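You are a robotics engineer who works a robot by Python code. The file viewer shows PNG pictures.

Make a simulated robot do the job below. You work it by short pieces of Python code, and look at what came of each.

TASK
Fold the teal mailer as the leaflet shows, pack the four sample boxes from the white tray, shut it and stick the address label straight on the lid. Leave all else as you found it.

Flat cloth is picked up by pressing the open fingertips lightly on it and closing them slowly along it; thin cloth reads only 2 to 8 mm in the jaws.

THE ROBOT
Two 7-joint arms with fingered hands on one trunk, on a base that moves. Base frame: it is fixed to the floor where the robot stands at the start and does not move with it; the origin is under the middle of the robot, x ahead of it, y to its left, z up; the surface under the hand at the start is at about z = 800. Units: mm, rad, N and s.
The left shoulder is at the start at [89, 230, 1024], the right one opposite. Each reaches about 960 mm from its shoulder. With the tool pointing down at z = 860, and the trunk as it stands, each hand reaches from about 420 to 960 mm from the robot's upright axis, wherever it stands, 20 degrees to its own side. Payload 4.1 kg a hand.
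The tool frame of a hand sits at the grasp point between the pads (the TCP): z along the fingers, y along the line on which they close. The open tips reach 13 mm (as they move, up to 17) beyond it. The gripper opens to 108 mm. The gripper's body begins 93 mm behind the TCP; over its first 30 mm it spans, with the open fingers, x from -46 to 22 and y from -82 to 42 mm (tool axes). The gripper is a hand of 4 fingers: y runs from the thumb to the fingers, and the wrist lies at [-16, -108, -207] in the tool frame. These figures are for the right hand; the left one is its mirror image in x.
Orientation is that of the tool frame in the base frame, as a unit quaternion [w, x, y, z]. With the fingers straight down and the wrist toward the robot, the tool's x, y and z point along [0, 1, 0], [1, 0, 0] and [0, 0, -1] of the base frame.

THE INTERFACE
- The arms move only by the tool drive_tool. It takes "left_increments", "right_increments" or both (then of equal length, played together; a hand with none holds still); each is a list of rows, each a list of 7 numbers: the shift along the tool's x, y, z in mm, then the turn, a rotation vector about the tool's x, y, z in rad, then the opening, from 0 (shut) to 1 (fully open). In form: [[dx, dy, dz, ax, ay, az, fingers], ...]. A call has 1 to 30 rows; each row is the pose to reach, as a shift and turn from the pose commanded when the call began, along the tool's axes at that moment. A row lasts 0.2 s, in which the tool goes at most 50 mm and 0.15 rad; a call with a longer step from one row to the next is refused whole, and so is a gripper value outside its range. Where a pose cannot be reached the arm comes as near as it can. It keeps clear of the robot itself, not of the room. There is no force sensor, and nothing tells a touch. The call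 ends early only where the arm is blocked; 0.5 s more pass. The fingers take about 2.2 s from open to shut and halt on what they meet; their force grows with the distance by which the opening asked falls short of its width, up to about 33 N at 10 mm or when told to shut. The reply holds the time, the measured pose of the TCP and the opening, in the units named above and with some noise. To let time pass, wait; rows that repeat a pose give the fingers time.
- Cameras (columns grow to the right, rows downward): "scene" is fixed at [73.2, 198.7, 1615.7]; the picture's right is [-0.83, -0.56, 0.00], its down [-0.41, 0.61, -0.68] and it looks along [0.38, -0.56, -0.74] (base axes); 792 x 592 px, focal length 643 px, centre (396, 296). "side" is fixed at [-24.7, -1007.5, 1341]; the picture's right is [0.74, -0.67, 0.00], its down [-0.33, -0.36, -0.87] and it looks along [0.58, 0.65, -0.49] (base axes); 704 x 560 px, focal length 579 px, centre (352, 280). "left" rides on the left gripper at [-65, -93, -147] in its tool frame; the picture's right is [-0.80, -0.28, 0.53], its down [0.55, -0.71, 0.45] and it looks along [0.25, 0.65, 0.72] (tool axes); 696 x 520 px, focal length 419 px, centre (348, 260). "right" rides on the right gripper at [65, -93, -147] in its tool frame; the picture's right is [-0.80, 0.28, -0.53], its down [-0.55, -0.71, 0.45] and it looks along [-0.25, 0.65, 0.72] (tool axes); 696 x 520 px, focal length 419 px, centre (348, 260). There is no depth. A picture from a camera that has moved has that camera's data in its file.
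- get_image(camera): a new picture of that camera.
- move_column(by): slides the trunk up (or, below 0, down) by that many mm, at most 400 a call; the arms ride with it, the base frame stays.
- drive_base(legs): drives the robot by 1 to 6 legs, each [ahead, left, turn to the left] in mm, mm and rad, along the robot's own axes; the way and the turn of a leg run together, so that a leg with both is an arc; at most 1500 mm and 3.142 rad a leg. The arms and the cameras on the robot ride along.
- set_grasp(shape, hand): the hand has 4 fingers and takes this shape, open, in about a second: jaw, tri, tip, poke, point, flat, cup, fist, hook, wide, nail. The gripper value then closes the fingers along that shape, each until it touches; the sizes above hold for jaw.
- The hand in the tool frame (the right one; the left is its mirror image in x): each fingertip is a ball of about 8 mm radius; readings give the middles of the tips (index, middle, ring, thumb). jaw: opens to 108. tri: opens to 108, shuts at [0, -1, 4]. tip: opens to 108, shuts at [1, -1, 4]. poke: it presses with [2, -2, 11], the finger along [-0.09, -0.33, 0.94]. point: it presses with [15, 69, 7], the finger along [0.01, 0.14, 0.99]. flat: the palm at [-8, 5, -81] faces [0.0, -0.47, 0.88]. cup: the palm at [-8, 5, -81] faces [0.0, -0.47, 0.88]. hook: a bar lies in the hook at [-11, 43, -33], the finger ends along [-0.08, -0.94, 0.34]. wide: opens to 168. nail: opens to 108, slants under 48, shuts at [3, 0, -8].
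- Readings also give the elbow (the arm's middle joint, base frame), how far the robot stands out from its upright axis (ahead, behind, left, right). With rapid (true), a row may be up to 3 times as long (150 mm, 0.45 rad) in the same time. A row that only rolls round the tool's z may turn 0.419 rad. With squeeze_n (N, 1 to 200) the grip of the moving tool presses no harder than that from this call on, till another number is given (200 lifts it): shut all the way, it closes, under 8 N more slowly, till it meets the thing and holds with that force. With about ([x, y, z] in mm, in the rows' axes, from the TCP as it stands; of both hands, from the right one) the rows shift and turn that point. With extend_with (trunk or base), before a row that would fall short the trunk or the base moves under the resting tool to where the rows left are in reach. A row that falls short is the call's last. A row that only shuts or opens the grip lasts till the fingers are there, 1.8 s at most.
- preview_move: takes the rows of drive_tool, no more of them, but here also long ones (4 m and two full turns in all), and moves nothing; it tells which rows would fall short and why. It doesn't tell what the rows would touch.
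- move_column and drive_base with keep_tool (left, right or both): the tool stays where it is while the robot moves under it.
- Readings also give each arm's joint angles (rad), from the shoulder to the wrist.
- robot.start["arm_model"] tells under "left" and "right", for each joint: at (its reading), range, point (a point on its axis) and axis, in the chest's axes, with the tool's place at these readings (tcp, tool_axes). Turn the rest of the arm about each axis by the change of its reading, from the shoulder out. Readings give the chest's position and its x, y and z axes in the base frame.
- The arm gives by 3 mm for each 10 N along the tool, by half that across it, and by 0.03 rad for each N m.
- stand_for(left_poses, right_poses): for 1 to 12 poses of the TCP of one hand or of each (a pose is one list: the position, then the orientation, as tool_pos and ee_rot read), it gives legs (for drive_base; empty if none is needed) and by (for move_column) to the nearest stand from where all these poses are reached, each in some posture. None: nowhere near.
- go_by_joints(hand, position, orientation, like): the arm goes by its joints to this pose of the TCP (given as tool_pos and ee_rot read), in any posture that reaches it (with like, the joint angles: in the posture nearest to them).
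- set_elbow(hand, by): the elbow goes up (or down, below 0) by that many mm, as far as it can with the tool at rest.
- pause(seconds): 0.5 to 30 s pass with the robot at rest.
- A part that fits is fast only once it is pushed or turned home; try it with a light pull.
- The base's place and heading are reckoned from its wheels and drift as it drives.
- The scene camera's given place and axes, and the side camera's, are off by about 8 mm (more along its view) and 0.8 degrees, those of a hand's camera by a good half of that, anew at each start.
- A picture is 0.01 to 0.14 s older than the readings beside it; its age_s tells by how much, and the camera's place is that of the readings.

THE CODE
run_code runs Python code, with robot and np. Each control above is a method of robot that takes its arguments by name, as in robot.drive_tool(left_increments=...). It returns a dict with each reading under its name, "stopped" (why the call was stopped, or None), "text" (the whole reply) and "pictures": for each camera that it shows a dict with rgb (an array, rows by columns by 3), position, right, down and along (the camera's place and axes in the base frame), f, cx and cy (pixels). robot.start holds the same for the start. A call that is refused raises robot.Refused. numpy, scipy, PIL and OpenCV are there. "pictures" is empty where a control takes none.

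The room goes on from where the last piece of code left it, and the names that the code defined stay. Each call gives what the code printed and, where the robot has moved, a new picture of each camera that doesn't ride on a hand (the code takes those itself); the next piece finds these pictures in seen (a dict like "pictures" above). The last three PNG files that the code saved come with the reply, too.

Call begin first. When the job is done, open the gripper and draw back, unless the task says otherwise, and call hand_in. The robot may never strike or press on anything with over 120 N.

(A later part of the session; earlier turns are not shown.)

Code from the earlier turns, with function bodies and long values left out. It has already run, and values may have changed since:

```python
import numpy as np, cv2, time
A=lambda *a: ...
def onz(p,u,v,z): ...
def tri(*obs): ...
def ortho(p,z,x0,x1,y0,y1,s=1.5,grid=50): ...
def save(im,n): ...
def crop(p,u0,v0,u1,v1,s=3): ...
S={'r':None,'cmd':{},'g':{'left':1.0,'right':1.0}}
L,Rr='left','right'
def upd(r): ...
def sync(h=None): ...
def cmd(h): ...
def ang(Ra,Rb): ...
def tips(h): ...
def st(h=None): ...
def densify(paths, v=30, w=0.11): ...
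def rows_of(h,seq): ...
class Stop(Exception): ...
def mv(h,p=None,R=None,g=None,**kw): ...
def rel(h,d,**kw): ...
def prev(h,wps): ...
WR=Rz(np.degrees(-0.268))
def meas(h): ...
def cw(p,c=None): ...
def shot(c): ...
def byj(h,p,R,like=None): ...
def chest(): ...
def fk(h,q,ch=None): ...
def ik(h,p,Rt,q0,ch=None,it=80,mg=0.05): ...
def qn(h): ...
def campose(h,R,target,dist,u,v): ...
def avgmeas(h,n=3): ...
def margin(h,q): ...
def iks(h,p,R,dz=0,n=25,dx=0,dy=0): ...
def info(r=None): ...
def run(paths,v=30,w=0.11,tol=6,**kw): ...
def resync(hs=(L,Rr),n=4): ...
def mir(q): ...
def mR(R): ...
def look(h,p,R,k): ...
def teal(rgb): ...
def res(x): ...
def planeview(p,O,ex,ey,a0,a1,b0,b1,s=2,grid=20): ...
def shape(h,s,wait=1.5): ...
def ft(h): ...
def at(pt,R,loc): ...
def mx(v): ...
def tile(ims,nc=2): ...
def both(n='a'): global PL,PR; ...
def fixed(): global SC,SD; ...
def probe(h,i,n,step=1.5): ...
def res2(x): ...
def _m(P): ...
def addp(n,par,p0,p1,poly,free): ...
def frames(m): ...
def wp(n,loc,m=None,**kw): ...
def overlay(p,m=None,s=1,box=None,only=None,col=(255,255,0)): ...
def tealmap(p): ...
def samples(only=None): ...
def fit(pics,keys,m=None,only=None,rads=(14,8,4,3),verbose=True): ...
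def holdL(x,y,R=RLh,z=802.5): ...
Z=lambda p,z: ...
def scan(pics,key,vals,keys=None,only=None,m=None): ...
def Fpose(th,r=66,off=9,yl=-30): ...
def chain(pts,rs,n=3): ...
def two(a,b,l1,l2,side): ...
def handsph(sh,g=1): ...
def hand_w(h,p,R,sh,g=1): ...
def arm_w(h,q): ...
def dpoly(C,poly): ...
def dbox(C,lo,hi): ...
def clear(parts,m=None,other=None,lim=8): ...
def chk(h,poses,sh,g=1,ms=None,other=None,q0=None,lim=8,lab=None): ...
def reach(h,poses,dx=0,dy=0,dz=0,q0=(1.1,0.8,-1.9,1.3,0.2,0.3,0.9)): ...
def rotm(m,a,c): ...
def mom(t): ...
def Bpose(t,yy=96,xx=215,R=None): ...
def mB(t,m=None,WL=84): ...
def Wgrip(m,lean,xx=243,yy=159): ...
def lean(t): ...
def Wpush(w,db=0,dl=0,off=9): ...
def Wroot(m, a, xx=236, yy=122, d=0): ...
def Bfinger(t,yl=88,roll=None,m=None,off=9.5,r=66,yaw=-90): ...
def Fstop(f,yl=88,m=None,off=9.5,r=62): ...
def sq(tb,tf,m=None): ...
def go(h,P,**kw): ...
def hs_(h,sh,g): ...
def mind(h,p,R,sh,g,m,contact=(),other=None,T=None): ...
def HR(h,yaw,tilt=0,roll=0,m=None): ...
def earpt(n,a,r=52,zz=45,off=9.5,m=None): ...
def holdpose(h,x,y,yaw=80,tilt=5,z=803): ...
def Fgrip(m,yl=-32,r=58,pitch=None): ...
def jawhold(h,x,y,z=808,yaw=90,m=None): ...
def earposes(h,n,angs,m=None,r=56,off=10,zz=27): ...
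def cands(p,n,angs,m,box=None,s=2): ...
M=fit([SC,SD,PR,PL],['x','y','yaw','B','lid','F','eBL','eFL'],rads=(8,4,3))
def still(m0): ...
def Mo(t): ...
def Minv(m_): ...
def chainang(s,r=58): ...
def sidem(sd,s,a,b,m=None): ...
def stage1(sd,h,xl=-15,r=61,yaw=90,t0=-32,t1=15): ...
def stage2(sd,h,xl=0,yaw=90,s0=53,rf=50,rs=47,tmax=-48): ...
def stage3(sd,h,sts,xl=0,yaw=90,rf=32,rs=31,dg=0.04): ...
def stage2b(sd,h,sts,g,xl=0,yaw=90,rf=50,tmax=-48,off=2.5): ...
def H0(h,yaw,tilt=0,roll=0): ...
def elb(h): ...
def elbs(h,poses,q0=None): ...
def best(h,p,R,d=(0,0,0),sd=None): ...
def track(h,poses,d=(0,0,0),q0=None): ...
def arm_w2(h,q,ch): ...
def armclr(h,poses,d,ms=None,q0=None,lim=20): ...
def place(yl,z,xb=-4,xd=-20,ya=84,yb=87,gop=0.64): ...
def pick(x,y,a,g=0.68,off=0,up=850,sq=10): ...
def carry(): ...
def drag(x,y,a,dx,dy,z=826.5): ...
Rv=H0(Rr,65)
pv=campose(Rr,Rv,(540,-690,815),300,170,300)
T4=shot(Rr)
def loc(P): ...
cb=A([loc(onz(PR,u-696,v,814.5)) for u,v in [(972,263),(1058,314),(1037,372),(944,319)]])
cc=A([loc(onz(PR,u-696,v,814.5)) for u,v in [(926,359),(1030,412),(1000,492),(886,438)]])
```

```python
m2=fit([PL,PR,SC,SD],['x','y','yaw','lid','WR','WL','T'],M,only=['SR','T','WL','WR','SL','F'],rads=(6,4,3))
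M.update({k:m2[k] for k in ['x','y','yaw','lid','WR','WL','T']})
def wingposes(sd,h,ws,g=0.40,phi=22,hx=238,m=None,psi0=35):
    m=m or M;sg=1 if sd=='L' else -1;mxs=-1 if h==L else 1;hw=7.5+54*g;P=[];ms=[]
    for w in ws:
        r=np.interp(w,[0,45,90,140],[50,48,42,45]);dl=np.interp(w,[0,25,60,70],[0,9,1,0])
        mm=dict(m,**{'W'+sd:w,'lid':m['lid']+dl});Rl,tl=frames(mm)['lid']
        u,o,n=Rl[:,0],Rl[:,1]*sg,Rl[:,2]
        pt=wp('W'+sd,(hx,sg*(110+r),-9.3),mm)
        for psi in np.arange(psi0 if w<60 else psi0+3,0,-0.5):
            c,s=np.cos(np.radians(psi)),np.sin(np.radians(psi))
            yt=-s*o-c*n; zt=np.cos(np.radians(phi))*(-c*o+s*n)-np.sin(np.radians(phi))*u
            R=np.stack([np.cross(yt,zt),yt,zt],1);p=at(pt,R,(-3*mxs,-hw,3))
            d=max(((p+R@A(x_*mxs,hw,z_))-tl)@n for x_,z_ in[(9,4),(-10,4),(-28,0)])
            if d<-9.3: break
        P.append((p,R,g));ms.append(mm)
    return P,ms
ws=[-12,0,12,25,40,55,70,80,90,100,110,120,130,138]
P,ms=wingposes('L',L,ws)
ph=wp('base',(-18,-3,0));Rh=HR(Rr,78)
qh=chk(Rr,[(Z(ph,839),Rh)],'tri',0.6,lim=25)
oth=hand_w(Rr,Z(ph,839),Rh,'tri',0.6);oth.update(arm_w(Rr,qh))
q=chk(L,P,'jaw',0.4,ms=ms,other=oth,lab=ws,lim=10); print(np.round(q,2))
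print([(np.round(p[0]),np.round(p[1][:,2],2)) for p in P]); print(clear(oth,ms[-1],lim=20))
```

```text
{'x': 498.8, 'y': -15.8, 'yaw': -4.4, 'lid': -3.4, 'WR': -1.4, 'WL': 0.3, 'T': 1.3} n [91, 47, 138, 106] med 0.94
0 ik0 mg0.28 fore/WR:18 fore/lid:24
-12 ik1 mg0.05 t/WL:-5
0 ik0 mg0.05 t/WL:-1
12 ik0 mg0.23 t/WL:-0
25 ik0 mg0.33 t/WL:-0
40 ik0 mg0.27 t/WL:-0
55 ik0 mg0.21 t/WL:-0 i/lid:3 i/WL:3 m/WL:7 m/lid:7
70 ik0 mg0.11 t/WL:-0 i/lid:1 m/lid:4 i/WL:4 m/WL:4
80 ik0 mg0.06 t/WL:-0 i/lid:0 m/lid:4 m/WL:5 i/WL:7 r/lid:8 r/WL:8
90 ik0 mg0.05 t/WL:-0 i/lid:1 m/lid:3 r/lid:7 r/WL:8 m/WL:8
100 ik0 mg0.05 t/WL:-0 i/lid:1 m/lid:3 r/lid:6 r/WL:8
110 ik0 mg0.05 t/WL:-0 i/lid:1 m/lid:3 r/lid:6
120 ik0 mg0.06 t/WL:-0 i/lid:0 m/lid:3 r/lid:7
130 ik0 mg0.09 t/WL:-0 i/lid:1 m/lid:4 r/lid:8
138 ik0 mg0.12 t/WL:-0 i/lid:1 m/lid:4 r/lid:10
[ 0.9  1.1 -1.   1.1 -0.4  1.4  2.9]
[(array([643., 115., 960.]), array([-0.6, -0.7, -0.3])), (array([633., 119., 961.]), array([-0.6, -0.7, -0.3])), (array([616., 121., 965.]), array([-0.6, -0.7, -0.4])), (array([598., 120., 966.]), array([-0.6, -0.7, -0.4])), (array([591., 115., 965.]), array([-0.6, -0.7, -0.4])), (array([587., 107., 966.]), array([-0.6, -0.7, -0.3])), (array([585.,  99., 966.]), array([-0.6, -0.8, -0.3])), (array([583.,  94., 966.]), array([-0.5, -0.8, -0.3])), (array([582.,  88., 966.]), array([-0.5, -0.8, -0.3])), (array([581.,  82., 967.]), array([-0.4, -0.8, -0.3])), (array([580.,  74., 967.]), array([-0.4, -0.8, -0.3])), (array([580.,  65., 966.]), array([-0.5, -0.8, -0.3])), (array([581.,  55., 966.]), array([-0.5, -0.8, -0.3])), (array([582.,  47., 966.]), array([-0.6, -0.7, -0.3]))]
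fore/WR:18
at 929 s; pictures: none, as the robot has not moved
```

```python
print(np.round(qn(L),2))
for phi in (10,22,32):
    P,ms=wingposes('L',L,[0,55,90,138],phi=phi,psi0=30)
    for d in [(0,0,0),(0,0,150),(0,200,0),(0,200,150),(60,200,150),(0,350,150),(-60,200,150)]:
        print(phi,d,[('X%.0f'%b[1] if b[0] else '%.2f'%-b[1]) for b in [best(L,p[0],p[1],d) for p in P]],track(L,P,d),armclr(Rr,[(Z(ph,839),Rh)],d)[0])
```

```text
[ 1.7  2.  -1.8  1.8 -0.7  1.2  1.8]
10 (0, 0, 0) ['0.25', '0.49', '0.55', '0.53'] (['0.25', '0.49', '0.53', '0.51'], array([ 1.3,  1.1, -2. ,  1.2,  0.4,  1.4,  2.5])) ['0.28 fore/WR:18']
10 (0, 0, 150) ['X44', '0.32', '0.60', '0.50'] (['X45', '0.06', '0.08', '0.08'], array([ 1.3,  0.8, -2.5,  0.9,  0.8,  1.6,  2.2])) ['0.34 ']
10 (0, 200, 0) ['0.50', '0.59', '0.59', '0.55'] (['0.46', '0.55', '0.56', '0.52'], array([ 1.4,  1. , -1.8,  1.5,  0.4,  0.9,  2.5])) ['0.38 ']
10 (0, 200, 150) ['0.61', '0.72', '0.74', '0.70'] (['0.60', '0.67', '0.72', '0.66'], array([ 1.2,  0.8, -1.9,  1.2,  0.5,  1. ,  2.3])) ['0.36 ']
10 (60, 200, 150) ['0.71', '0.76', '0.82', '0.75'] (['0.64', '0.69', '0.75', '0.69'], array([ 1.1,  0.9, -1.9,  1.5,  0.5,  0.9,  2.2])) ['0.13 ']
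10 (0, 350, 150) ['0.64', '0.76', '0.83', '0.72'] (['0.62', '0.73', '0.76', '0.69'], array([ 1.2,  0.6, -1.8,  1.2,  0.5,  0.8,  2.3])) ['0.63 ']
10 (-60, 200, 150) ['X23', '0.62', '0.64', '0.58'] (['X23', '0.26', '0.11', '0.20'], array([ 0.9,  0.4, -0.7,  0.5, -0.7,  1.4,  2.8])) ['0.55 ']
22 (0, 0, 0) ['0.39', '0.55', '0.52', '0.53'] (['0.39', '0.58', '0.54', '0.54'], array([ 1.4,  1.2, -2. ,  1.2,  0.2,  1.3,  2.5])) ['0.28 fore/WR:18']
22 (0, 0, 150) ['X22', '0.55', '0.69', '0.63'] (['X25', '0.37', '0.23', '0.28'], array([ 0.7,  0.8, -0.7,  0.8, -0.8,  1.5,  2.7])) ['0.34 ']
22 (0, 200, 0) ['0.51', '0.59', '0.60', '0.58'] (['0.46', '0.51', '0.48', '0.47'], array([ 1.4,  1. , -1.8,  1.5,  0.2,  0.8,  2.5])) ['0.38 ']
22 (0, 200, 150) ['0.62', '0.69', '0.75', '0.69'] (['0.62', '0.68', '0.75', '0.68'], array([ 1.2,  0.9, -1.9,  1.3,  0.3,  0.8,  2.3])) ['0.36 ']
22 (60, 200, 150) ['0.67', '0.72', '0.81', '0.74'] (['0.66', '0.71', '0.79', '0.71'], array([ 1.2,  1. , -1.9,  1.6,  0.3,  0.7,  2.2])) ['0.13 ']
22 (0, 350, 150) ['0.63', '0.72', '0.77', '0.66'] (['0.61', '0.68', '0.68', '0.65'], array([ 1.2,  0.6, -1.8,  1.3,  0.3,  0.6,  2.4])) ['0.63 ']
22 (-60, 200, 150) ['X4', '0.64', '0.67', '0.64'] (['X4', '0.24', '0.06', '0.17'], array([ 0.9,  0.5, -0.8,  0.7, -0.8,  1.3,  2.8])) ['0.55 ']
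32 (0, 0, 0) ['0.53', '0.60', '0.52', '0.56'] (['0.53', '0.59', '0.53', '0.54'], array([ 1.5,  1.3, -2. ,  1.3,  0.1,  1.1,  2.5])) ['0.28 fore/WR:18']
32 (0, 0, 150) ['0.33', '0.67', '0.64', '0.58'] (['0.35', '0.58', '0.62', '0.60'], array([ 1.2,  1.1, -2. ,  1.1,  0.2,  1.1,  2.2])) ['0.34 ']
32 (0, 200, 0) ['0.52', '0.56', '0.49', '0.51'] (['0.43', '0.46', '0.38', '0.40'], array([ 1.5,  1.1, -1.9,  1.6,  0.1,  0.7,  2.6])) ['0.38 ']
32 (0, 200, 150) ['0.61', '0.66', '0.72', '0.67'] (['0.64', '0.69', '0.71', '0.69'], array([ 1.3,  0.9, -1.9,  1.4,  0.2,  0.7,  2.3])) ['0.36 ']
32 (60, 200, 150) ['0.64', '0.70', '0.73', '0.72'] (['0.67', '0.72', '0.73', '0.71'], array([ 1.2,  1. , -1.9,  1.7,  0.2,  0.5,  2.2])) ['0.13 ']
32 (0, 350, 150) ['0.63', '0.69', '0.71', '0.62'] (['0.56', '0.61', '0.55', '0.56'], array([ 1.3,  0.7, -1.8,  1.4,  0.2,  0.5,  2.4])) ['0.63 ']
32 (-60, 200, 150) ['0.53', '0.62', '0.66', '0.63'] (['0.51', '0.67', '0.63', '0.63'], array([ 1.3,  0.8, -1.9,  1.1,  0.2,  0.9,  2.4])) ['0.55 ']
at 929 s; pictures: none, as the robot has not moved
```

```python
go(Rr,[(A(450,-200,960),H0(Rr,80),0.6)])
upd(robot.move_column(by=130)); print(S['r']['stopped'],info()); sync()
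upd(robot.drive_base(legs=[[0,210,0]])); print(S['r']['stopped'],info(),WR.T@A(*S['r']['robot x, y, heading'][:2],0),S['r']['robot x, y, heading']); sync(); st()
go(Rr,[(A(465,-40,950),H0(Rr,75),None)])
go(L,[(A(480,260,1000),H0(L,85),None)])
both('a'); fixed()
m2=fit([PL,PR],['x','y','yaw','lid'],M,only=['SR','T','WL','WR','SL','F'],rads=(8,4,3))
m3=fit([SC,SD],['x','y','yaw','lid'],M,only=['SR','T','WL','WR','SL','F'],rads=(8,4,3))
save(tile([overlay(PL,m2),overlay(PR,m2)]),'a')
```

```text
None []
None [] [-42.6 -16.8   0. ] [-45.5, -4.9, -0.279]
left pos [ 383.8  432.  1150.5] err [0. 0. 0.] aerr 0.000 gap 80.1 q [1.7, 2.03, -1.82, 1.84, -0.7, 1.2, 1.84] t 934.8
right pos [ 451.2   11.3 1088.2] err [0. 0. 0.] aerr 0.000 gap 66.4 q [2.05, 0.87, -2.06, 1.94, -0.7, 0.35, 2.53] t 934.8
{'x': 498.7, 'y': -15.9, 'yaw': -4.0, 'lid': -3.3} n [122, 37] med 0.64
{'x': 498.3, 'y': -16.6, 'yaw': -4.7, 'lid': -3.5} n [135, 119] med 0.56
at 939 s; pictures: scene, side, a.png
```

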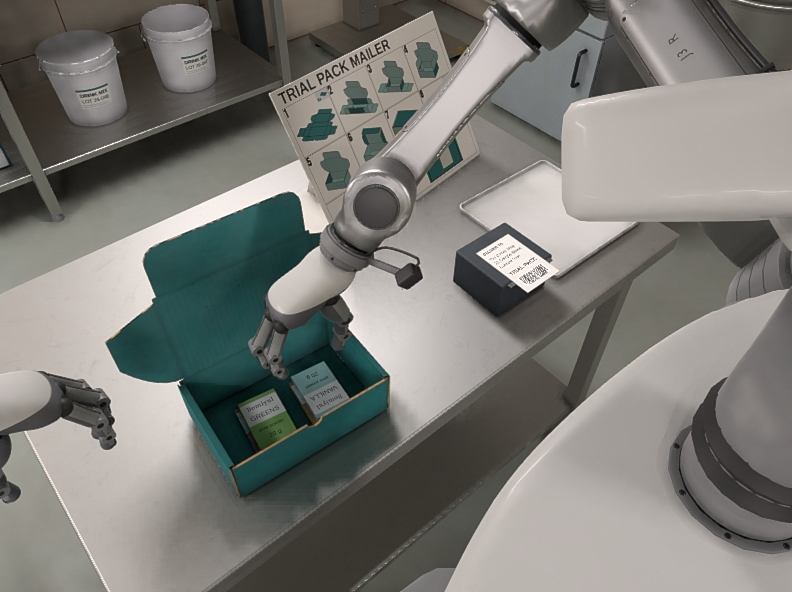

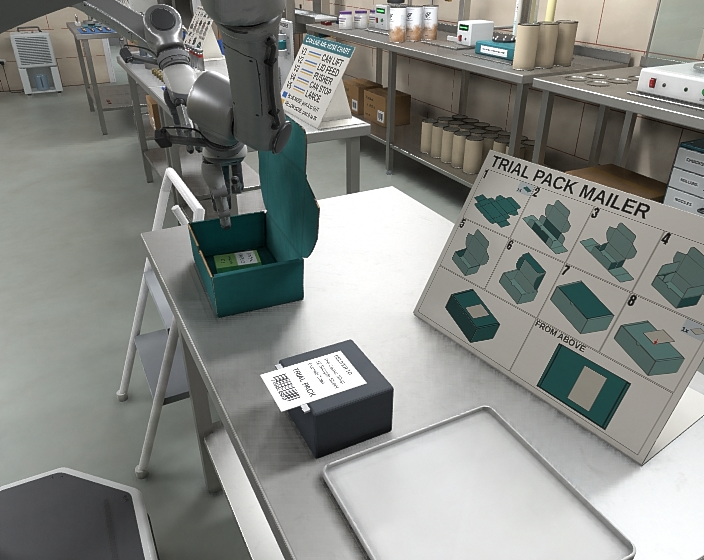

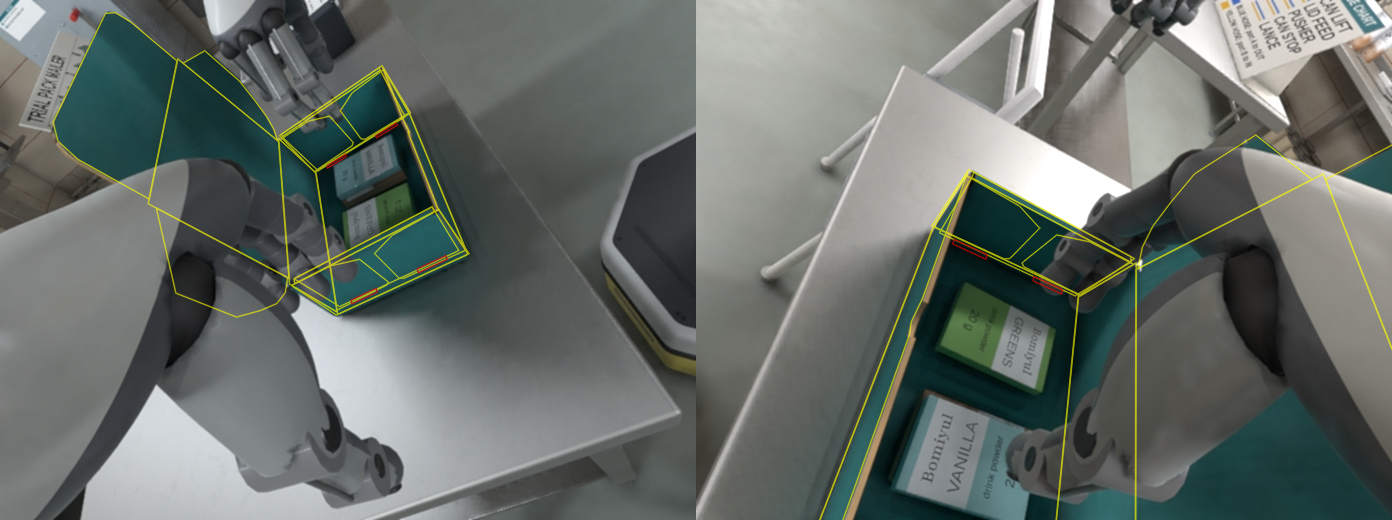

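```python
M.update(x=498.6,y=-16.1,yaw=-4.3,lid=-3.4)
ph=wp('base',(-14,-4,0));Rh=HR(Rr,80)
chk(Rr,[(Z(ph,900),Rh),(Z(ph,839),Rh)],'tri',0.6,lim=25)
go(Rr,[(Z(ph,930),Rh,None),(Z(ph,848),Rh,None)]); go(Rr,[(Z(ph,834.5),Rh,None)],v=5,tol=10); st(Rr)
oth=hand_w(Rr,*meas(Rr),'tri',0.6);oth.update(arm_w(Rr,qn(Rr)))
ws=[0,12,25,40,55,70,80,90,100,110,120,130,138]
P,ms=wingposes('L',L,ws,psi0=31)
pre=[(P[0][0]+A(0,130,20),P[0][1],.4),(P[0][0]+A(22,70,0),P[0][1],.4),(P[0][0]+A(16,0,0),P[0][1],.4)]
q=chk(L,pre+P,'jaw',0.4,ms=[M]*3+ms,other=oth,lab=['p']*3+ws,lim=10); print(np.round(q,2))
go(L,pre[:1],w=0.09); upd(robot.pause(seconds=0.5)); print(ft(L)); st(L)
go(L,pre[1:]); st(L)
both('a'); fixed(); save(tile([overlay(PL,M),overlay(PR,M)]),'a')
```

```text
0 ik0 mg0.39 
1 ik0 mg0.39 fore/WR:22
right pos [485.7 -17.6 838.1] err [1.4 1.4 3.6] aerr 0.006 gap 66.2 q [1.57, 0.67, -2.18, 1.7, -0.8, 0.03, 2.35] t 941.1
p ik0 mg0.59 
p ik0 mg0.59 
p ik0 mg0.62 
0 ik0 mg0.64 t/WL:-2
12 ik0 mg0.70 t/WL:-0
25 ik0 mg0.75 t/WL:-0
40 ik0 mg0.73 t/WL:-0
55 ik0 mg0.71 t/WL:-0 i/lid:5 i/WL:5 m/lid:10 m/WL:10
70 ik0 mg0.70 t/WL:-0 i/lid:1 m/lid:4 i/WL:4 m/WL:4
80 ik0 mg0.71 t/WL:-0 i/lid:0 m/lid:4 m/WL:5 i/WL:7 r/lid:8 r/WL:8
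90 ik0 mg0.73 t/WL:-0 i/lid:1 m/lid:3 r/lid:7 r/WL:8 m/WL:8
100 ik0 mg0.75 t/WL:-0 i/lid:1 m/lid:3 r/lid:6 r/WL:8
110 ik0 mg0.76 t/WL:-0 i/lid:1 m/lid:3 r/lid:6
120 ik0 mg0.74 t/WL:-0 i/lid:0 m/lid:3 r/lid:7
130 ik0 mg0.71 t/WL:-0 i/lid:1 m/lid:4 r/lid:8
138 ik0 mg0.69 t/WL:-0 i/lid:1 m/lid:4 r/lid:10
[ 1.2  0.9 -1.9  1.4  0.3  0.8  2.3]
[[ -9.3  29.1   5.2]
 [ 10.2  30.    4.5]
 [ 27.   29.7   0.6]
 [  2.2 -29.6   3.4]]
left pos [633.3 251.5 981.5] err [-0.5  0.9  0.4] aerr 0.005 gap 42.7 q [1.18, 0.93, -1.91, 0.81, 0.28, 1.39, 2.39] t 945.5
left pos [649.  119.4 960.5] err [-0.8 -1.1 -0.6] aerr 0.003 gap 42.7 q [1.23, 0.81, -1.89, 0.96, 0.31, 1.12, 2.4] t 947.3
at 947 s; pictures: scene, side, a.png
```

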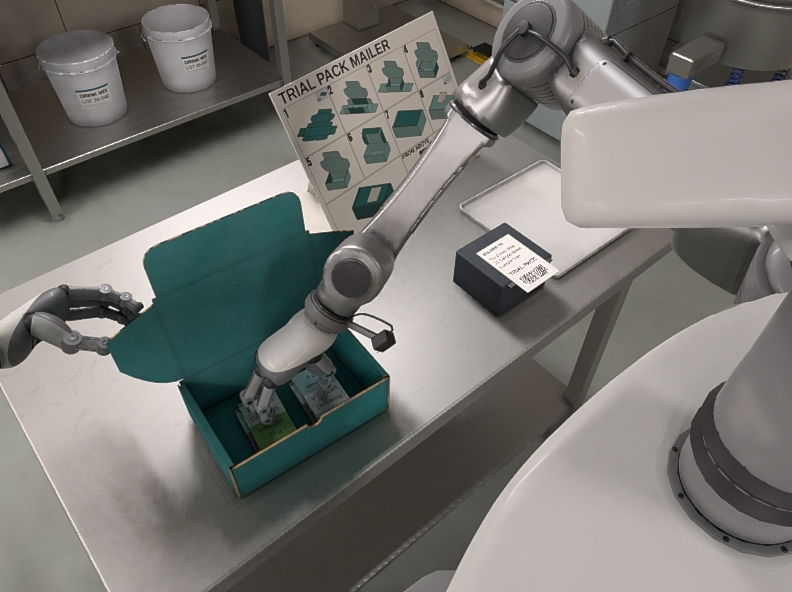

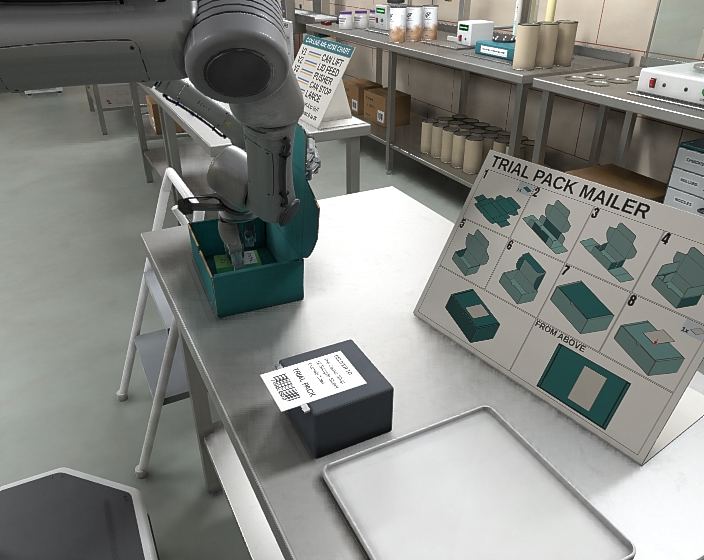

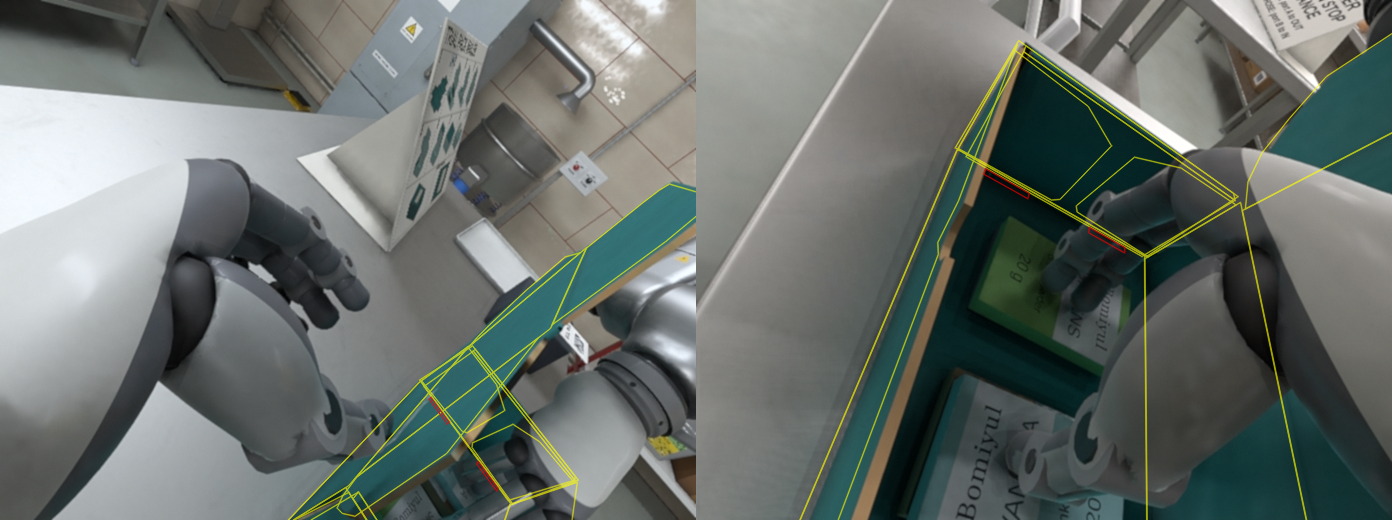

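```python
go(L,P[:3],v=10); PLa=shot(L); SCa=shot('scene')
go(L,P[3:6],v=10); st()
both('a'); fixed()
save(tile([overlay(PLa,ms[2]),overlay(PL,ms[5]),overlay(SCa,ms[2],2,(50,190,398,450)),overlay(SC,ms[5],2,(50,190,398,450))]),'a')
```

```text
left pos [584.6  99.1 966.9] err [-0.1 -0.1  0.7] aerr 0.005 gap 44.0 q [1.22, 0.99, -1.84, 1.41, 0.3, 0.83, 2.32] t 950.1
right pos [485.8 -17.6 838.1] err [1.5 1.5 3.6] aerr 0.006 gap 65.4 q [1.58, 0.68, -2.18, 1.71, -0.8, 0.03, 2.35] t 950.1
at 950 s; pictures: scene, side, a.png
```

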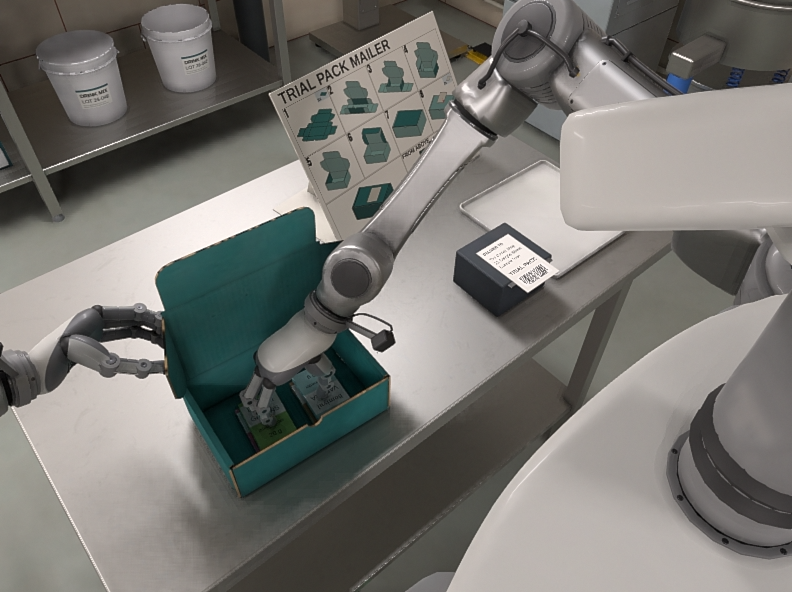

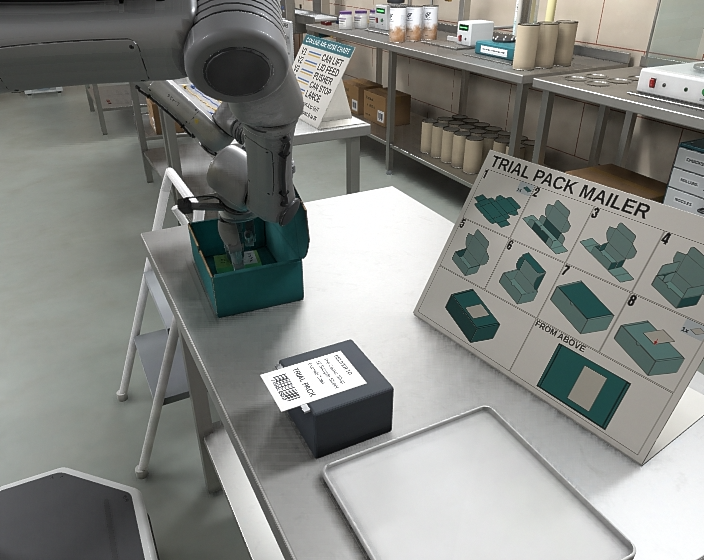

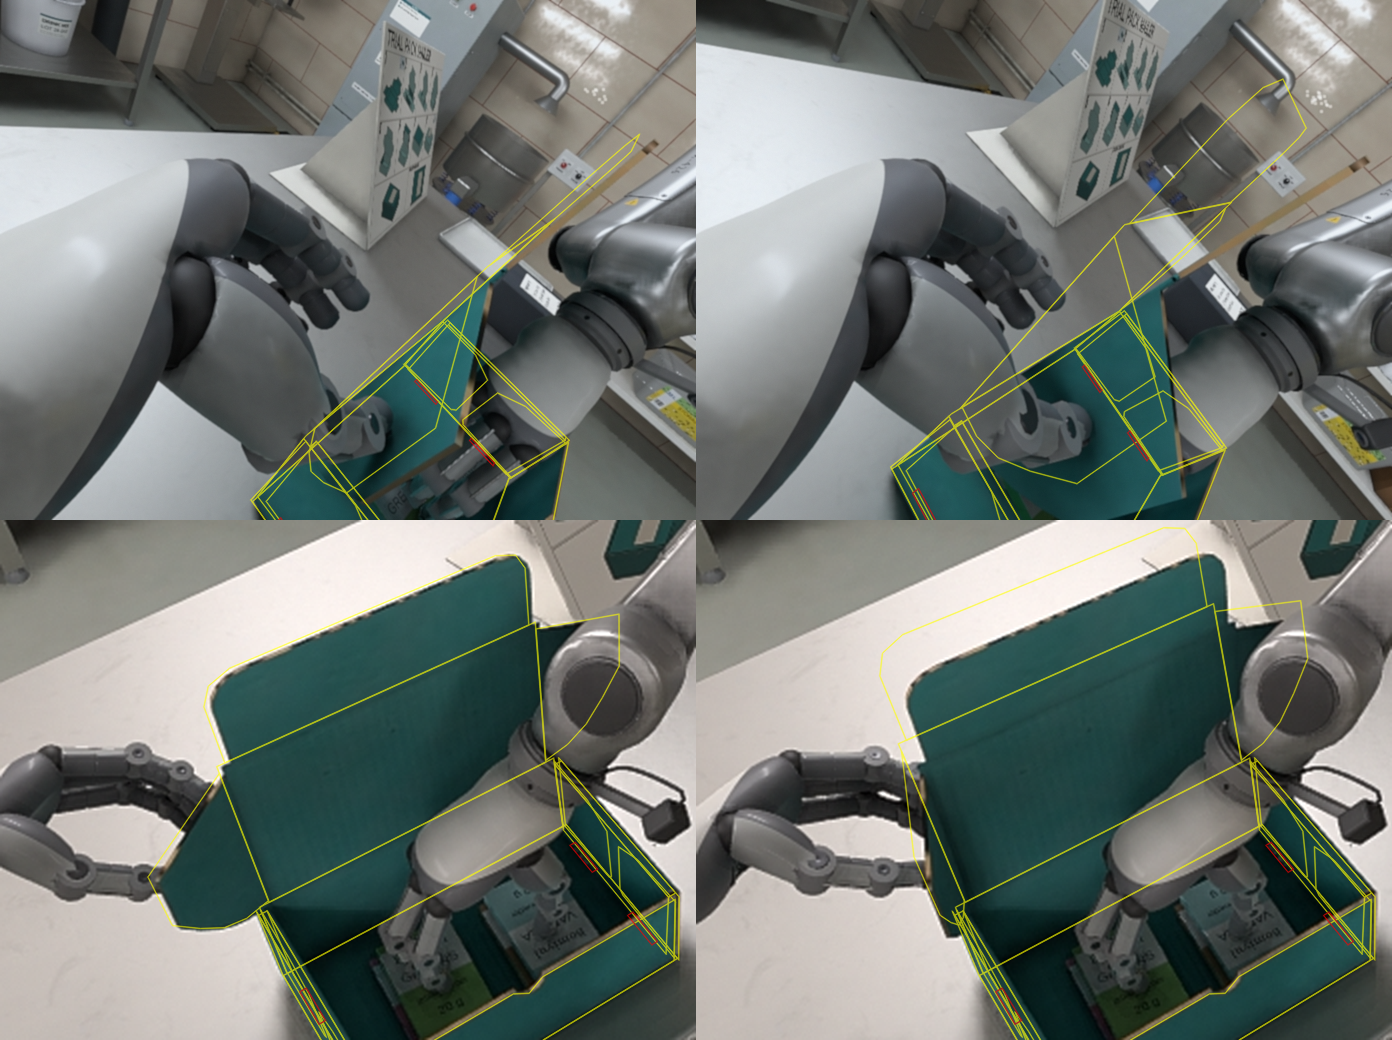

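```python
go(L,P[6:10],v=8); PLa=shot(L); SCa=shot('scene'); st(L)
go(L,P[10:],v=8); st(); print(ft(L))
both('a'); fixed()
save(tile([overlay(PLa,ms[9]),overlay(PL,ms[-1]),overlay(SCa,ms[9],2,(50,190,398,450)),overlay(SC,ms[-1],2,(50,190,398,450))]),'a')
```

```text
left pos [579.7  75.3 967.8] err [-0.   1.2  1.2] aerr 0.005 gap 43.3 q [1.14, 1.06, -1.71, 1.64, 0.37, 0.49, 2.26] t 951.5
left pos [581.4  47.3 965.3] err [-0.5  0.6 -0.8] aerr 0.003 gap 44.0 q [1.24, 0.91, -1.84, 1.4, 0.31, 0.78, 2.33] t 953.3
right pos [485.7 -18.6 837.8] err [1.3 0.5 3.3] aerr 0.006 gap 65.5 q [1.59, 0.67, -2.18, 1.71, -0.8, 0.03, 2.35] t 953.3
[[ -9.3  29.1   5.2]
 [ 10.2  30.    4.5]
 [ 27.   29.7   0.6]
 [  3.2 -29.4   2.9]]
at 953 s; pictures: scene, side, a.png
```

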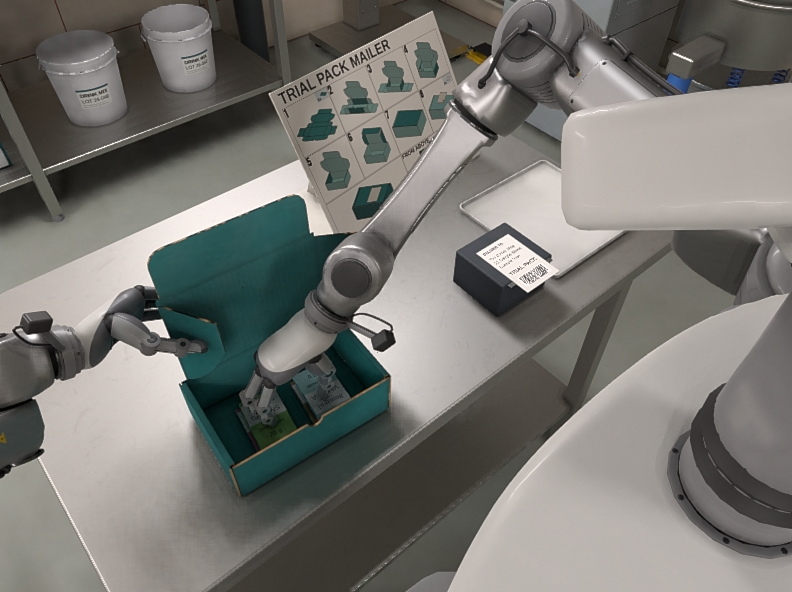

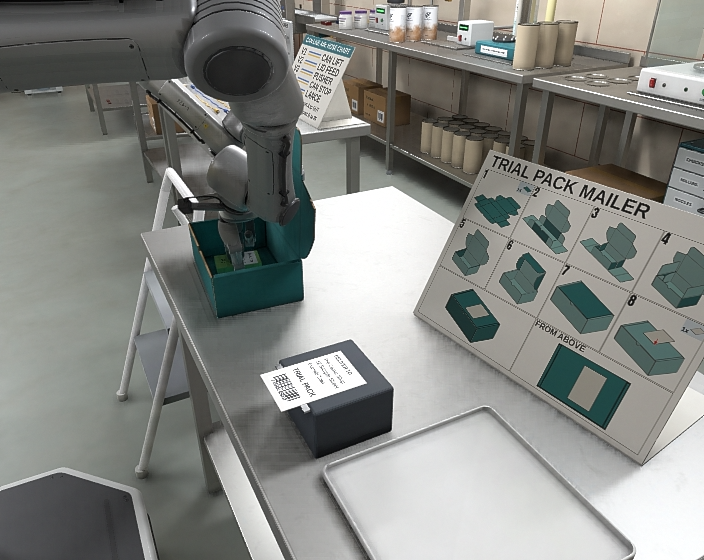

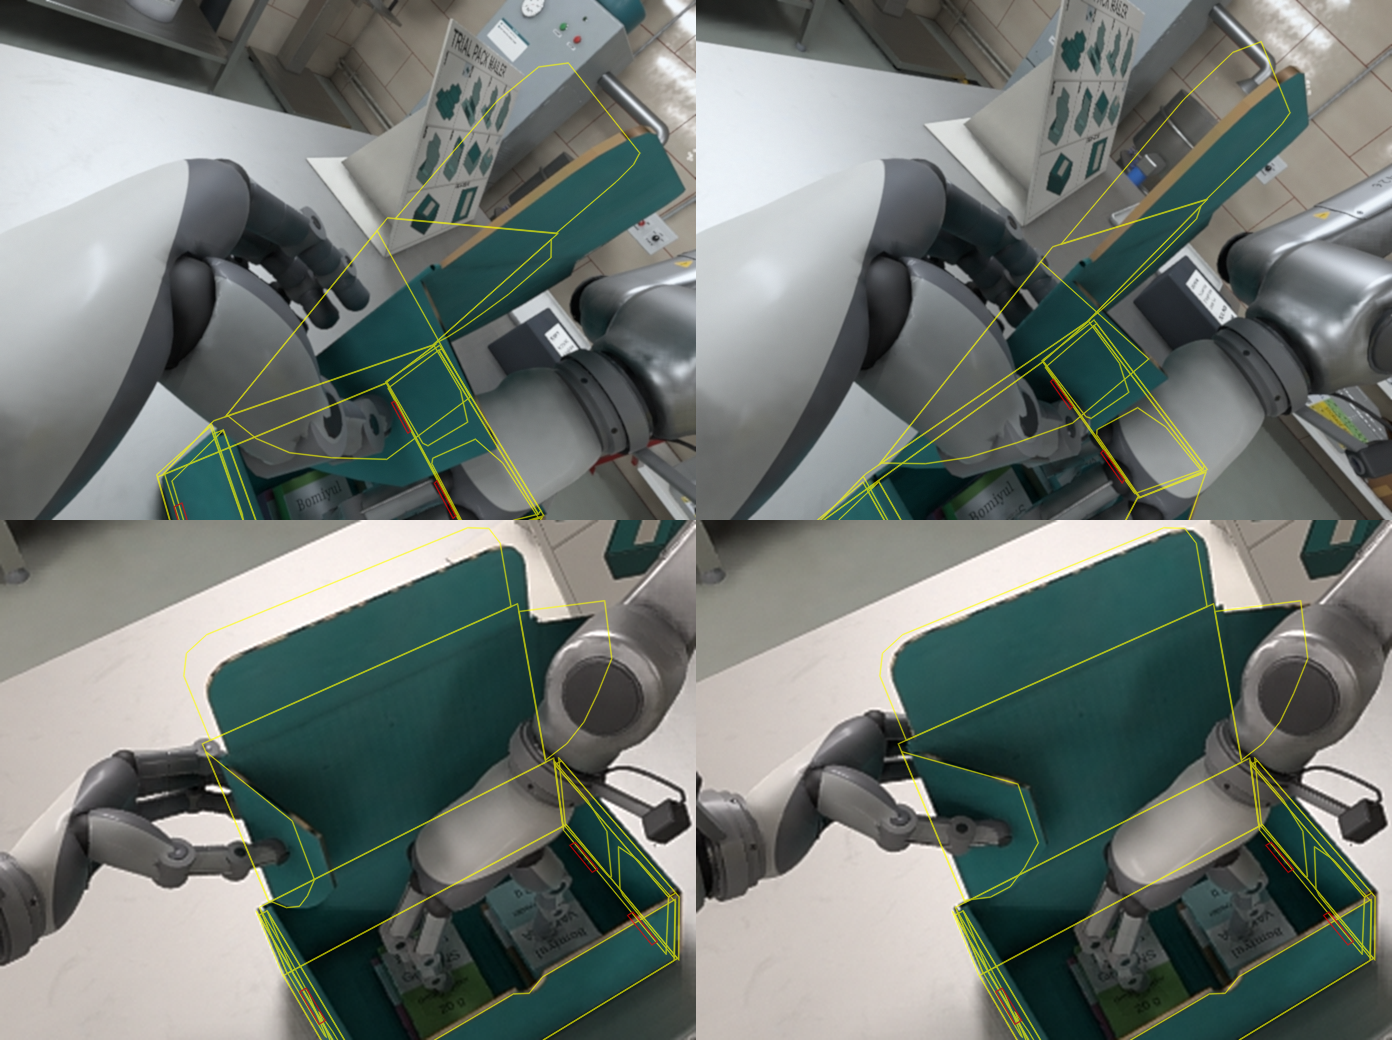

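```python
go(L,P[-2:5:-1],v=8)
go(L,[(P[6][0]+A(6,70,5),P[6][1],None)],v=15)
go(L,[(A(520,230,1000),H0(L,95,-20),None)])
both('a'); fixed()
m2=fit([PL,PR,SC,SD],['lid','WL','T','x','y','yaw'],dict(M,WL=96),only=['SR','T','WL','WR','SL'],rads=(10,6,4,3))
save(tile([overlay(PL,m2),overlay(PR,m2),overlay(SC,m2,2,(50,190,398,450)),crop(SC,50,190,398,450,2)]),'a')
```

```text
{'lid': 1.1, 'WL': 93.3, 'T': -2.4, 'x': 499.6, 'y': -17.9, 'yaw': -4.9} n [85, 19, 97, 66] med 0.91
at 961 s; pictures: scene, side, a.png
```

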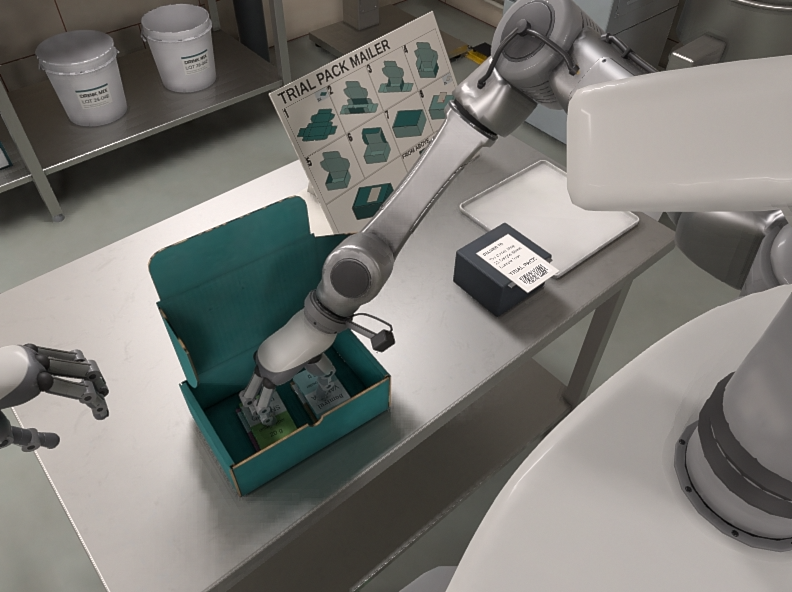

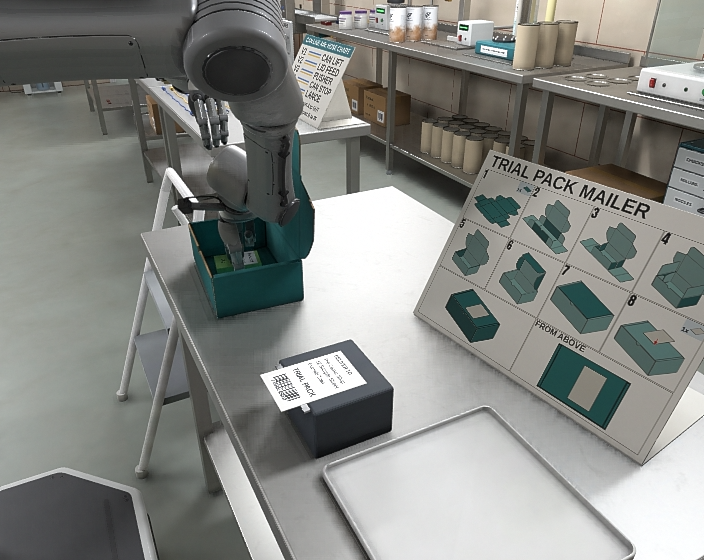

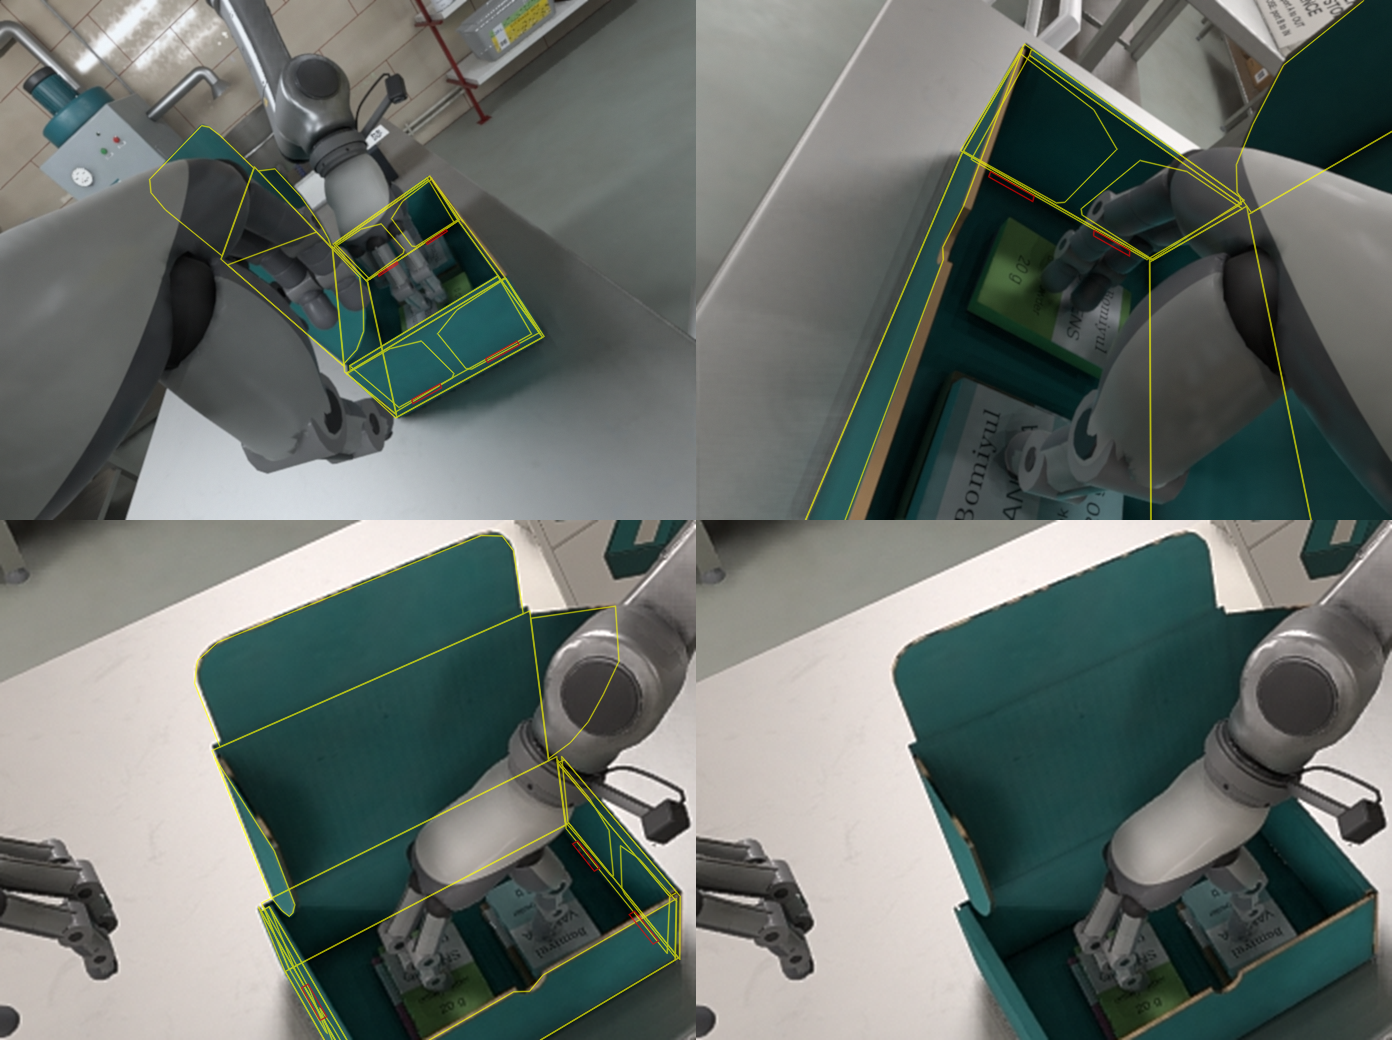

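```python
M.update({k:m2[k] for k in ['x','y','yaw','lid','WL']},T=0)
rel(Rr,(0,0,15),tol=10,v=8); rel(Rr,(-15,0,100))
go(Rr,[(A(470,-270,1010),H0(Rr,85),None)])
shape(Rr,'jaw',0); shape(L,'tri',1.0); run({L:[(None,None,0.6)],Rr:[(None,None,0.4)]}); upd(robot.pause(seconds=0.7))
ph=wp('base',(-16,-4,0));Rh=HR(L,66)
pp=[(A(440,150,1010),H0(L,75),None),(Z(ph,960)-A(25,0,0),Rh,None),(Z(ph,900)-A(8,0,0),Rh,None),(Z(ph,848),Rh,None)]
qh=chk(L,pp+[(Z(ph,838),Rh)],'tri',0.6,lim=25)
oth=hand_w(L,Z(ph,838),Rh,'tri',0.6);oth.update(arm_w(L,qh))
ws=[0,12,25,40,55,70,80,90,100,110,120,130,140]
P,ms=wingposes('R',Rr,ws,psi0=31)
pre=[(P[0][0]+A(0,-120,20),P[0][1],.4),(P[0][0]+A(18,-70,0),P[0][1],.4),(P[0][0]+A(16,0,0),P[0][1],.4)]
q=chk(Rr,pre+P,'jaw',0.4,ms=[M]*3+ms,other=oth,lab=['p']*3+ws,lim=5); print(np.round(q,2))
chk(Rr,pre,'jaw',0.4,lim=60)
```

```text
0 ik0 mg0.45 
1 ik0 mg0.10 
2 ik0 mg0.14 
3 ik0 mg0.17 fore/WL:7 w6/WL:12 palm/WL:18
4 ik0 mg0.17 fore/WL:-0 w6/WL:5 palm/WL:14
p ik0 mg0.64 
p ik0 mg0.66 
p ik0 mg0.70 
0 ik0 mg0.71 t/WR:-2
12 ik0 mg0.77 t/WR:-0
25 ik0 mg0.84 t/WR:-0
40 ik0 mg0.81 t/WR:-0
55 ik0 mg0.79 t/WR:-0
70 ik0 mg0.80 t/WR:-0 i/lid:1 m/lid:4 i/WR:4 m/WR:4
80 ik0 mg0.78 t/WR:-0 i/lid:0 m/lid:4
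90 ik0 mg0.74 t/WR:-0 i/lid:1 m/lid:3
100 ik0 mg0.68 t/WR:-0 i/lid:1 m/lid:3
110 ik0 mg0.67 t/WR:-0 i/lid:1 m/lid:3
120 ik0 mg0.71 t/WR:-0 i/lid:0 m/lid:3
130 ik0 mg0.79 t/WR:-0 i/lid:1 m/lid:4
140 ik0 mg0.74 t/WR:-0 i/lid:1 m/lid:5
[ 1.2  1.  -1.8  1.6  0.5  0.6  2.1]
0 ik0 mg0.64 
1 ik0 mg0.66 t/WR:50 fore/disp:54
2 ik0 mg0.70 t/WR:12 t/lid:45 fore/disp:55
at 972 s; pictures: scene, side
```

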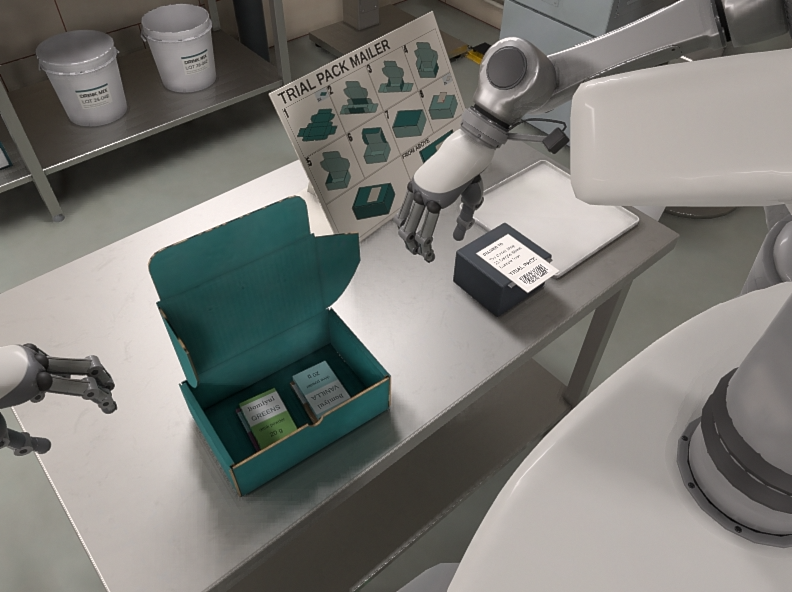

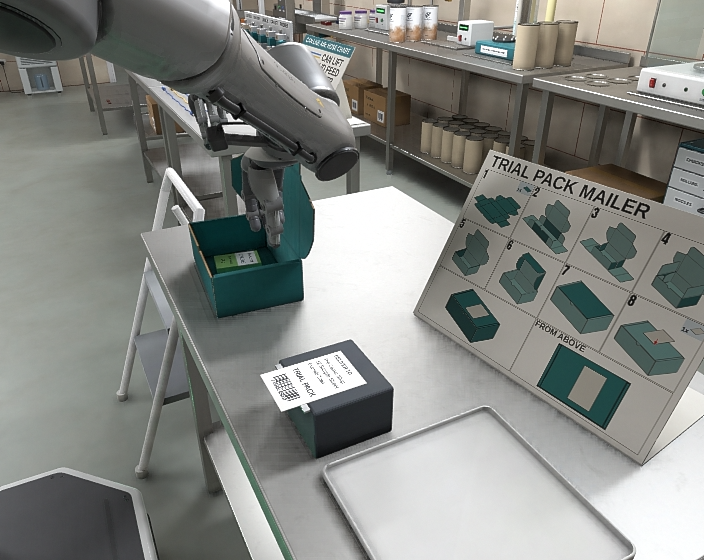

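```python
ph=wp('base',(-14,-4,0));Rh=HR(L,76,0,-14)
pp=[(A(440,150,1010),H0(L,78,0,-8),None),(Z(ph,960)-A(35,0,0),Rh,None),(Z(ph,905)-A(14,0,0),Rh,None),(Z(ph,849),Rh,None)]
qh=chk(L,pp+[(Z(ph,838),Rh)],'tri',0.6,lim=30)
go(L,pp); go(L,[(Z(ph,835),Rh,None)],v=5,tol=10); st(L); print(tips(L))
oth=hand_w(L,*meas(L),'tri',0.6);oth.update(arm_w(L,qn(L)))
go(Rr,pre,w=0.09); st(Rr); print(ft(Rr))
both('a'); fixed(); save(tile([overlay(PL,M),overlay(PR,M)]),'a')
```

```text
0 ik0 mg0.39 
1 ik0 mg0.05 
2 ik0 mg0.06 
3 ik0 mg0.07 fore/WL:20 t/F:27 w6/WL:28
4 ik0 mg0.07 fore/WL:14 w6/WL:22 i/base:23 t/F:23 i/table:26 t/base:27 m/base:28 t/table:29
left pos [484.8 -22.7 840.3] err [-0.5 -2.   5.3] aerr 0.011 gap 64.7 q [1.76, 0.51, -2.46, 1.81, -0.76, -0.35, 2.31] t 976.8
[[483.5 -62.6 835.5]
 [500.4 -60.5 839.1]
 [495.3 -12.2 906. ]
 [483.   16.7 837.7]]
right pos [ 621.  -174.6  964.4] err [ 0.4 -0.7  0.1] aerr 0.003 gap 43.8 q [1.19, 1.0, -1.82, 1.33, 0.39, 0.81, 2.21] t 981.9
[[  7.9  28.7   4.1]
 [ -9.9  28.3   3.8]
 [-26.9  29.8   0.6]
 [ -2.2 -30.6   3.6]]
at 982 s; pictures: scene, side, a.png
```

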